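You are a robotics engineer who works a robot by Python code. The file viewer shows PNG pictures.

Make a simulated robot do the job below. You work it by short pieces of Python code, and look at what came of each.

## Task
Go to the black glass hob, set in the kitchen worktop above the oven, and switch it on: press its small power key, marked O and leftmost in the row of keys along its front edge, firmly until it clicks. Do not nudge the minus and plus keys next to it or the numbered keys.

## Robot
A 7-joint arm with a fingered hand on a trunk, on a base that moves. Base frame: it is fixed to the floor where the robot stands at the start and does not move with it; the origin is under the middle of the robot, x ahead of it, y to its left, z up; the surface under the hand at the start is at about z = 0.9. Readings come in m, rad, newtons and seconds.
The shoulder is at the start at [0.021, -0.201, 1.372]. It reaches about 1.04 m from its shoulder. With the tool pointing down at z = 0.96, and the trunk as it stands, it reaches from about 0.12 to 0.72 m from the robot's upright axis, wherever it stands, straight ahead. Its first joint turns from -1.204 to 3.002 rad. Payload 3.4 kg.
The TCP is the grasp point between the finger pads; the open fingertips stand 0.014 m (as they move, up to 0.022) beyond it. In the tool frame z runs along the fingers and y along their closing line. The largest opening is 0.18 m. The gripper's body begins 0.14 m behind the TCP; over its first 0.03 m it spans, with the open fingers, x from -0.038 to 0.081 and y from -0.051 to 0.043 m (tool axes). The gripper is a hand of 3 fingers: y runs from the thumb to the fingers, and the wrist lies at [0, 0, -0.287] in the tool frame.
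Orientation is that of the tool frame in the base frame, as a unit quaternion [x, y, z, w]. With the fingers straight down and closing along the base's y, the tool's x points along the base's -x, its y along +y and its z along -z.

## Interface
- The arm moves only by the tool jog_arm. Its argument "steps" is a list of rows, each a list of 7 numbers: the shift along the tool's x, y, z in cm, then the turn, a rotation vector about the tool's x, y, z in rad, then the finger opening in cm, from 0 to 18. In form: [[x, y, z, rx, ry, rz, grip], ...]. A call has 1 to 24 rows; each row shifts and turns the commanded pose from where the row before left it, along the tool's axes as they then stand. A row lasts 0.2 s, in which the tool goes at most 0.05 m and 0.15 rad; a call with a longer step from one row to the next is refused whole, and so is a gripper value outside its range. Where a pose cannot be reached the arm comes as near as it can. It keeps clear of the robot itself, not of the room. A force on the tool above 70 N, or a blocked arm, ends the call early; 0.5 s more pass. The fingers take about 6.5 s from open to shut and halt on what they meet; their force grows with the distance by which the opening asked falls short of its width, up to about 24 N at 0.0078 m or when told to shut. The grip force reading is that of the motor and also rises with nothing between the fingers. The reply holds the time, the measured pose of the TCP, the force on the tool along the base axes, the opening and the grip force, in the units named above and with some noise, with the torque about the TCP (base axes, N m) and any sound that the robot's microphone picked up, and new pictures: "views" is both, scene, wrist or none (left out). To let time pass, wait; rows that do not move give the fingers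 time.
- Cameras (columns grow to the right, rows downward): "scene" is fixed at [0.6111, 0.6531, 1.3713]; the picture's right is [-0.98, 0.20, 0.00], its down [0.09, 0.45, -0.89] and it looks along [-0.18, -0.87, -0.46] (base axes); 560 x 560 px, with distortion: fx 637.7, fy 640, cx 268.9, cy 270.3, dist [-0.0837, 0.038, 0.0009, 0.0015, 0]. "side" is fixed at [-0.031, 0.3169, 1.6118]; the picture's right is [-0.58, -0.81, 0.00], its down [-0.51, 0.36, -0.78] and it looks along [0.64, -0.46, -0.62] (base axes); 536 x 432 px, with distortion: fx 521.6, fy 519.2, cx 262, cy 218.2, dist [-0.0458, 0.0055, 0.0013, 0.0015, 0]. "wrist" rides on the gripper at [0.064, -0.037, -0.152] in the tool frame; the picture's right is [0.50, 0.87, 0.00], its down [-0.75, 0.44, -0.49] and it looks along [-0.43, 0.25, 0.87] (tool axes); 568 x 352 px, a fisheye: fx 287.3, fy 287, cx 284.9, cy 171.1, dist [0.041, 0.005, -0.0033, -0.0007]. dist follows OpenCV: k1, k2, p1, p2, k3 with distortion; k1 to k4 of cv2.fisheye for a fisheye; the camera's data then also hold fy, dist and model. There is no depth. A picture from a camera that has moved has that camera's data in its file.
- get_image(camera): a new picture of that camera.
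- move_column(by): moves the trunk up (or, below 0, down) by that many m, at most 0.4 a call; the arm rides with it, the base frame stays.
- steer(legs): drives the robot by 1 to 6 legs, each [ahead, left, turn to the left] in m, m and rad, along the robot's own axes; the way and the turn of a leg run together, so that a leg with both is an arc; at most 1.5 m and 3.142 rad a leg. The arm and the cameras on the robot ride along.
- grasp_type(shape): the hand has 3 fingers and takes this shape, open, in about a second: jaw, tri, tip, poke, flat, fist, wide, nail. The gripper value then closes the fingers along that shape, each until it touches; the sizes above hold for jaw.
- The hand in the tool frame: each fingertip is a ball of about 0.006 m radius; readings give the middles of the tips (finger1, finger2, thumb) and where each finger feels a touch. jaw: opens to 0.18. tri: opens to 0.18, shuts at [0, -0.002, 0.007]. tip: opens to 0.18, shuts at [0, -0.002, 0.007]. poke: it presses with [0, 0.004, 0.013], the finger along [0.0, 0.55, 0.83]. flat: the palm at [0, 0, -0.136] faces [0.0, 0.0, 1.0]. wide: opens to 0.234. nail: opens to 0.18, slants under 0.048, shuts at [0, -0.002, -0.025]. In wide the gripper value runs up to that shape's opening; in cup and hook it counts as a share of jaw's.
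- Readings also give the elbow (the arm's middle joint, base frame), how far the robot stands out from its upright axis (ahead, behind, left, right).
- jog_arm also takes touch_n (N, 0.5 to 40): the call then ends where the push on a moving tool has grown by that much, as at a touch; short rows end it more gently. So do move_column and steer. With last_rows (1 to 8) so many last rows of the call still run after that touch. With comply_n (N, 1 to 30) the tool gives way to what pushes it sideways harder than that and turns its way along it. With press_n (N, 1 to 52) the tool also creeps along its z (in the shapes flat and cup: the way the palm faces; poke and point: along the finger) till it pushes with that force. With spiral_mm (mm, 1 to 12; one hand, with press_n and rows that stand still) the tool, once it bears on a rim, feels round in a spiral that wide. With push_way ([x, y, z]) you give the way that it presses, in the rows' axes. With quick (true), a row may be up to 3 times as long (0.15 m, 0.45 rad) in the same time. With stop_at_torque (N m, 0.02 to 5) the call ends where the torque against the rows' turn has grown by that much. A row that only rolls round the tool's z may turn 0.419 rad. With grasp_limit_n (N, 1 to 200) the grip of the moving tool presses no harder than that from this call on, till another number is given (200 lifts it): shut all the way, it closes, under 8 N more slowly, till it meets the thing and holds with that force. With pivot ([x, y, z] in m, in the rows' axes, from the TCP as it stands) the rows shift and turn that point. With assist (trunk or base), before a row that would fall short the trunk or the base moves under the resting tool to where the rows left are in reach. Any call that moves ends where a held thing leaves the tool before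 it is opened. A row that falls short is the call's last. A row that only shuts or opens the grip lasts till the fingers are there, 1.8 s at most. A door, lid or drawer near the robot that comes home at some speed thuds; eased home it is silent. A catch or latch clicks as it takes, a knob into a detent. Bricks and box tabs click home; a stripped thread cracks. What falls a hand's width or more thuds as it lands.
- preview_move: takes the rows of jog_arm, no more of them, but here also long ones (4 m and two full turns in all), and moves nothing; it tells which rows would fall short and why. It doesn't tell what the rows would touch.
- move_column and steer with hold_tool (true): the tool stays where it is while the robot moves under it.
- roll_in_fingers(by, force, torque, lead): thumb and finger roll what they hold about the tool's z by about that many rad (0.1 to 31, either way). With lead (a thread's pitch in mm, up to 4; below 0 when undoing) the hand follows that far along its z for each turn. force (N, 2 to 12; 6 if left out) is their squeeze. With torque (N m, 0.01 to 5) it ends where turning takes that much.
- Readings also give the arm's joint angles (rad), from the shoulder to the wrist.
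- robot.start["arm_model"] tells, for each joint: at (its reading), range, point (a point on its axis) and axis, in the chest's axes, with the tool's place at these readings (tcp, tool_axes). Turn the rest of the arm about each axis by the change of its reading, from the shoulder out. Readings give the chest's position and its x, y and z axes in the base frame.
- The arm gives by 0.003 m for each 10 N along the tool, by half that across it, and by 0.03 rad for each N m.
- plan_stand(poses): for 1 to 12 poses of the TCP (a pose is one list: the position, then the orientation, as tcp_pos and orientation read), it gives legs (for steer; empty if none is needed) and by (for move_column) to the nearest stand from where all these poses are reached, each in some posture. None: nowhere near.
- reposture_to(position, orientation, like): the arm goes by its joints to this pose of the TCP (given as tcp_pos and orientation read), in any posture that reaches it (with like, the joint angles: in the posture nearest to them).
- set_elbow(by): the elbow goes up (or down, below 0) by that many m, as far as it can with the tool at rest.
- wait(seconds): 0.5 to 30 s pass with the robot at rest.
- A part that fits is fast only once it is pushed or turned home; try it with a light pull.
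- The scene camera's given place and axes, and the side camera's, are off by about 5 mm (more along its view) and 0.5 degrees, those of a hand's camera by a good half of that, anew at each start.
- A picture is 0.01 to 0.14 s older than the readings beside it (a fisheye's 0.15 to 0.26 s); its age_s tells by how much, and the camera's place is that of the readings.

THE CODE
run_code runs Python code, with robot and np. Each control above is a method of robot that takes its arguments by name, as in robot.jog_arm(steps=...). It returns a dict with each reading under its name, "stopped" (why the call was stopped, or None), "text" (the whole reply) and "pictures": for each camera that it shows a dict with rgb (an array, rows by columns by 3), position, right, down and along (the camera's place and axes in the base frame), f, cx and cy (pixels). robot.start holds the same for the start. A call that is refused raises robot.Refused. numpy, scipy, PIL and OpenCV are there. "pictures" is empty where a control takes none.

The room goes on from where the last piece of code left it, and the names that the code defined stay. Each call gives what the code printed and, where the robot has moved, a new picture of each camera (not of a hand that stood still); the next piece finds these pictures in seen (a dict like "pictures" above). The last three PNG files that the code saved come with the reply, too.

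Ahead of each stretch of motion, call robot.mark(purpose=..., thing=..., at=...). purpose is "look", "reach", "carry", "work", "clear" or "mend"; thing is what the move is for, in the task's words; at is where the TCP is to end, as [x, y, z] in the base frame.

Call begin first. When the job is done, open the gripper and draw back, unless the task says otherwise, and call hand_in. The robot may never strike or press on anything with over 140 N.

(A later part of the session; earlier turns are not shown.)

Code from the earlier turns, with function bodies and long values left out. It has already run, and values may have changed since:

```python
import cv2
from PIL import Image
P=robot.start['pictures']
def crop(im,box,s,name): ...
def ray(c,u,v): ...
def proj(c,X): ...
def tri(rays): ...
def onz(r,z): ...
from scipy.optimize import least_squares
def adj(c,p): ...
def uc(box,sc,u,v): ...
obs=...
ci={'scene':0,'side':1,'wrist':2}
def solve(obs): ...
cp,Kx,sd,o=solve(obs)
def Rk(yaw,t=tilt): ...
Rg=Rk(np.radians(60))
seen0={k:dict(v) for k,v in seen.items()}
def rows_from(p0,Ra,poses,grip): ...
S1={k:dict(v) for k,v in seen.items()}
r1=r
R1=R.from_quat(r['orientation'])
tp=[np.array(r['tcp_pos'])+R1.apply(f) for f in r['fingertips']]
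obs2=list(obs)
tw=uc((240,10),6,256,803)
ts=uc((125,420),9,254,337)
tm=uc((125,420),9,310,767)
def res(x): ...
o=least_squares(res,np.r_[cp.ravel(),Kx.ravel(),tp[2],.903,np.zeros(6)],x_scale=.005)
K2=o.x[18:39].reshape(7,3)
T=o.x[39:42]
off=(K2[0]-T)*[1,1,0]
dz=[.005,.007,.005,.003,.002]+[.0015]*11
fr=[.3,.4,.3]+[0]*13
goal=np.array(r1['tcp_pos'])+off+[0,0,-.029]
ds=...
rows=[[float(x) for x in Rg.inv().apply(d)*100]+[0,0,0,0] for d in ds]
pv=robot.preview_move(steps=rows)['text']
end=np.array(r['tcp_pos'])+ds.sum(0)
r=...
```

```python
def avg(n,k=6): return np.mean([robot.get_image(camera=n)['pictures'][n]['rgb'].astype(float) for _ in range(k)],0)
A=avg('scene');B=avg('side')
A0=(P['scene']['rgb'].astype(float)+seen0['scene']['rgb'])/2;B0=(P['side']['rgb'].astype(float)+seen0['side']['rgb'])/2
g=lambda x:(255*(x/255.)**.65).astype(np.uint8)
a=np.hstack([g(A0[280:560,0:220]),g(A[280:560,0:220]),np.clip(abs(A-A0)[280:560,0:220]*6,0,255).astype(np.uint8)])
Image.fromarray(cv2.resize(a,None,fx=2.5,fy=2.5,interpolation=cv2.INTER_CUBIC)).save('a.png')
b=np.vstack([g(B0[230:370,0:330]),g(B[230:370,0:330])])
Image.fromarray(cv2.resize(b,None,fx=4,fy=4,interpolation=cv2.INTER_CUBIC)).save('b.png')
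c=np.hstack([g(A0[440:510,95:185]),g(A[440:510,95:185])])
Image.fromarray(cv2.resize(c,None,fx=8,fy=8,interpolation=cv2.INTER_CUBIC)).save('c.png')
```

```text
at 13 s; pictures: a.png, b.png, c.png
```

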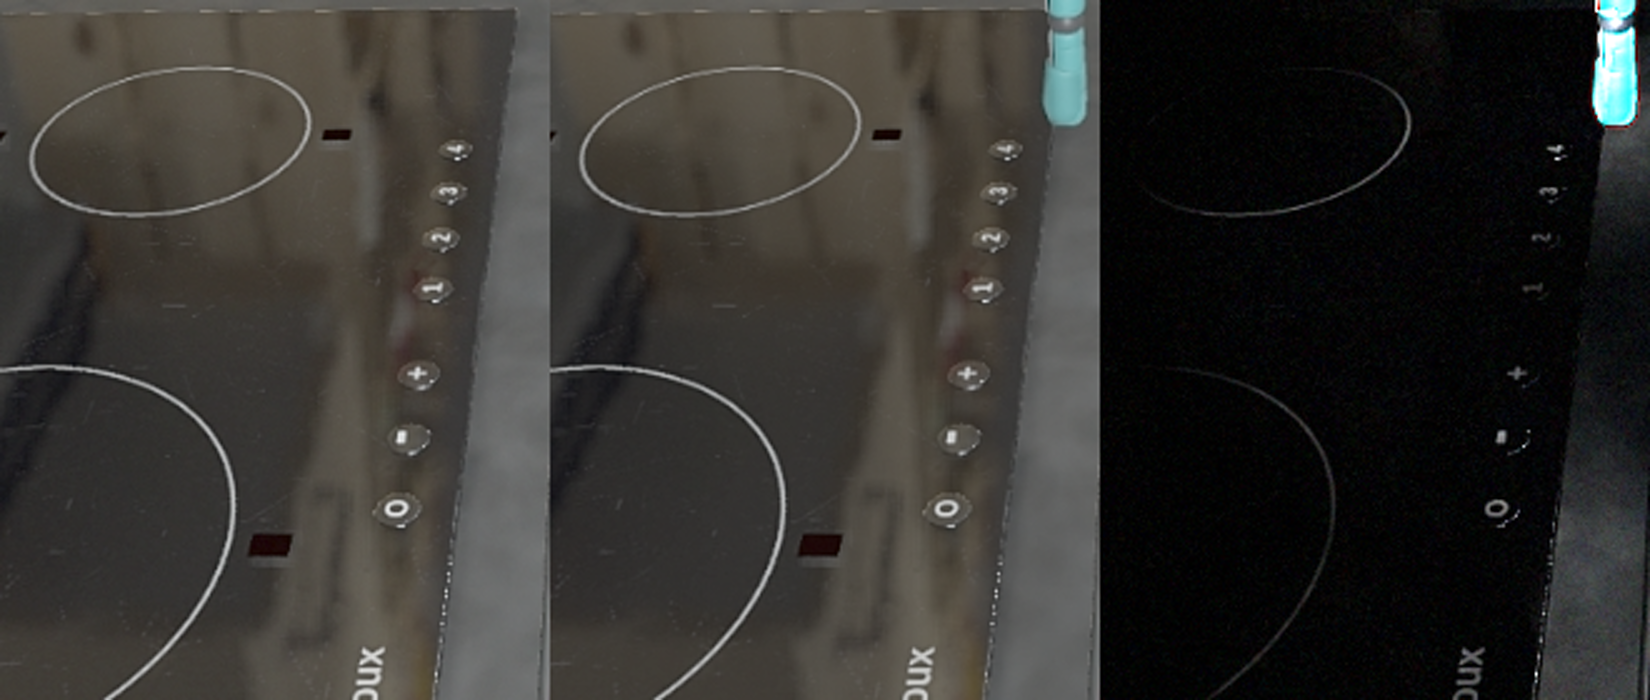

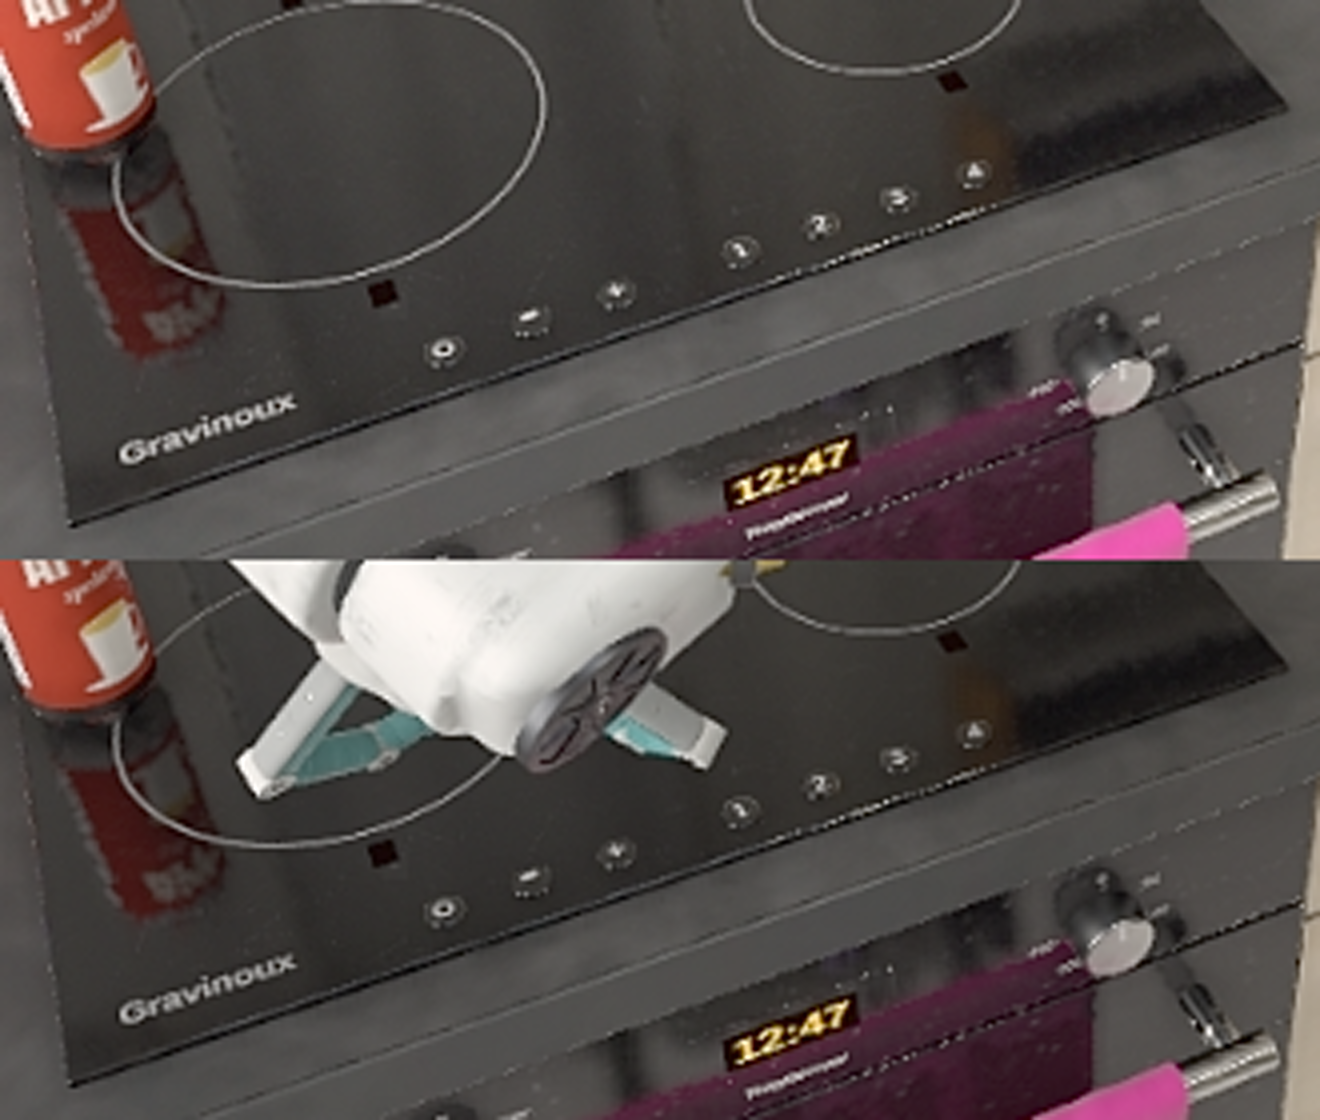

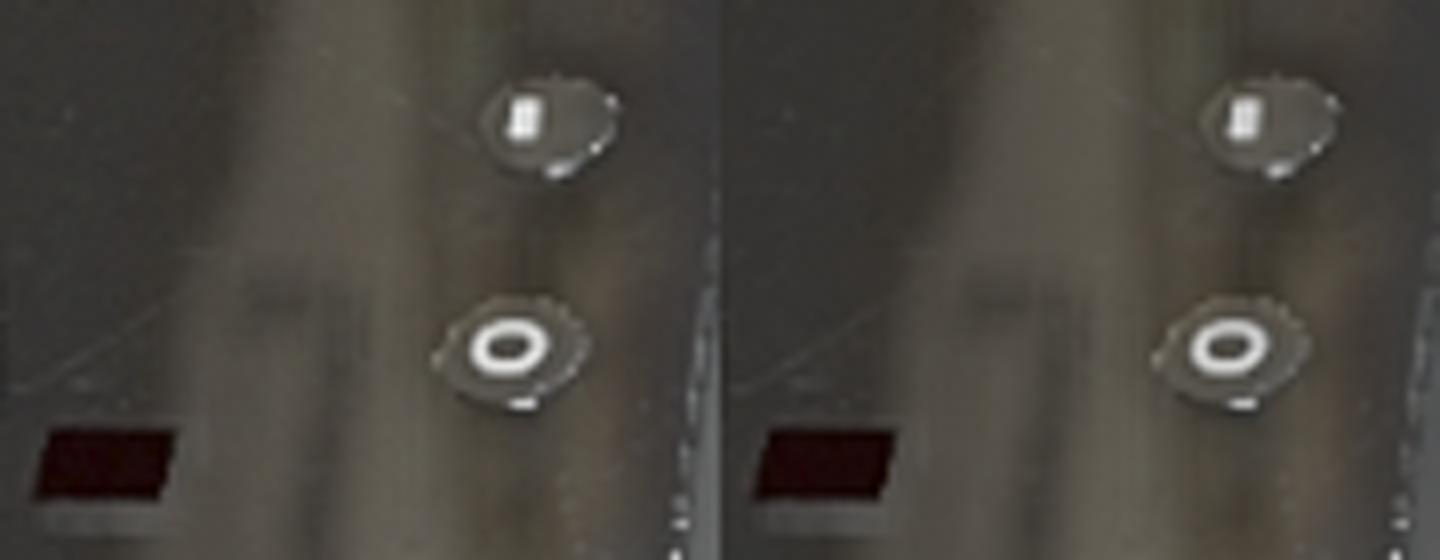

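```python
robot.mark(purpose='clear',thing='power key marked O on the hob',at=list(map(float,r['tcp_pos'])))
r=robot.grasp_type(shape='jaw');print(r['text'])
```

```text
clock: 13.9
tcp_pos: [0.5618, 0.138, 1.0675]
orientation: [-0.479, 0.828, -0.252, 0.146]
force: [-0.5, -0.2, -0.2]
torque: [-0.02, -0.03, -0.01]
finger_gap: 0.1774
grasp_force: 0.1
shape: jaw
fingertips: [[0.0821, 0.0473, 0.008], [-0.082, 0.0478, 0.0068], [0.0, -0.0931, 0.0084]]
joint angles: [1.552, -0.063, -1.791, 1.71, 1.079, -1.759, -0.836]
elbow: [0.4035, -0.1462, 1.3572]
trunk travel left (down, up): [-0.478, 0.064]
robot x, y, heading: [-0.002, -0.0013, -0.001]
stands out: [0.644, 0.278, 0.272, 0.27]
chest position: [0.0056, -0.0013, 1.3722]
chest axes: [[1.0, 0.0, -0.0053], [0.0, 1.0, 0.001], [0.0053, -0.001, 1.0]]
at 14 s; pictures: scene, wrist, side
```

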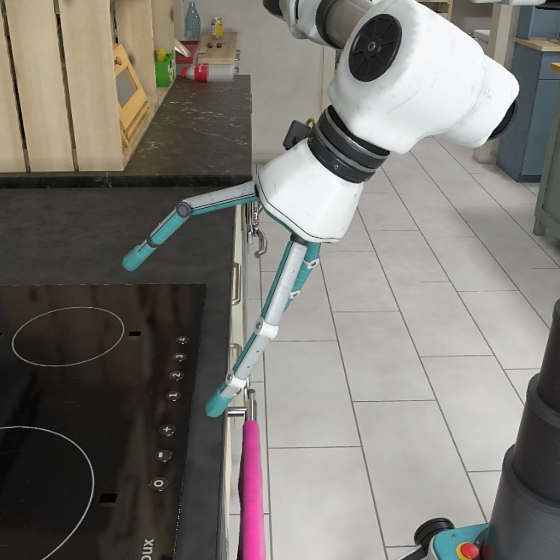

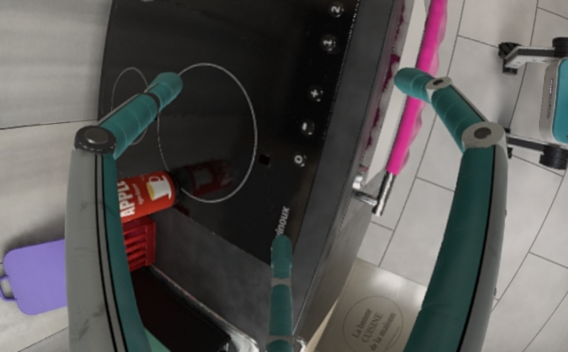

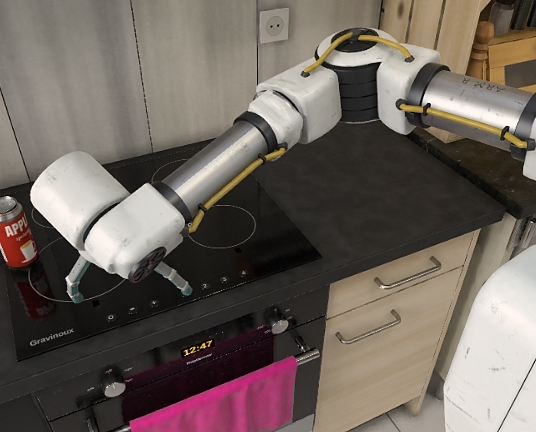

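Request:
hand_in()

```text
Handed in.
```

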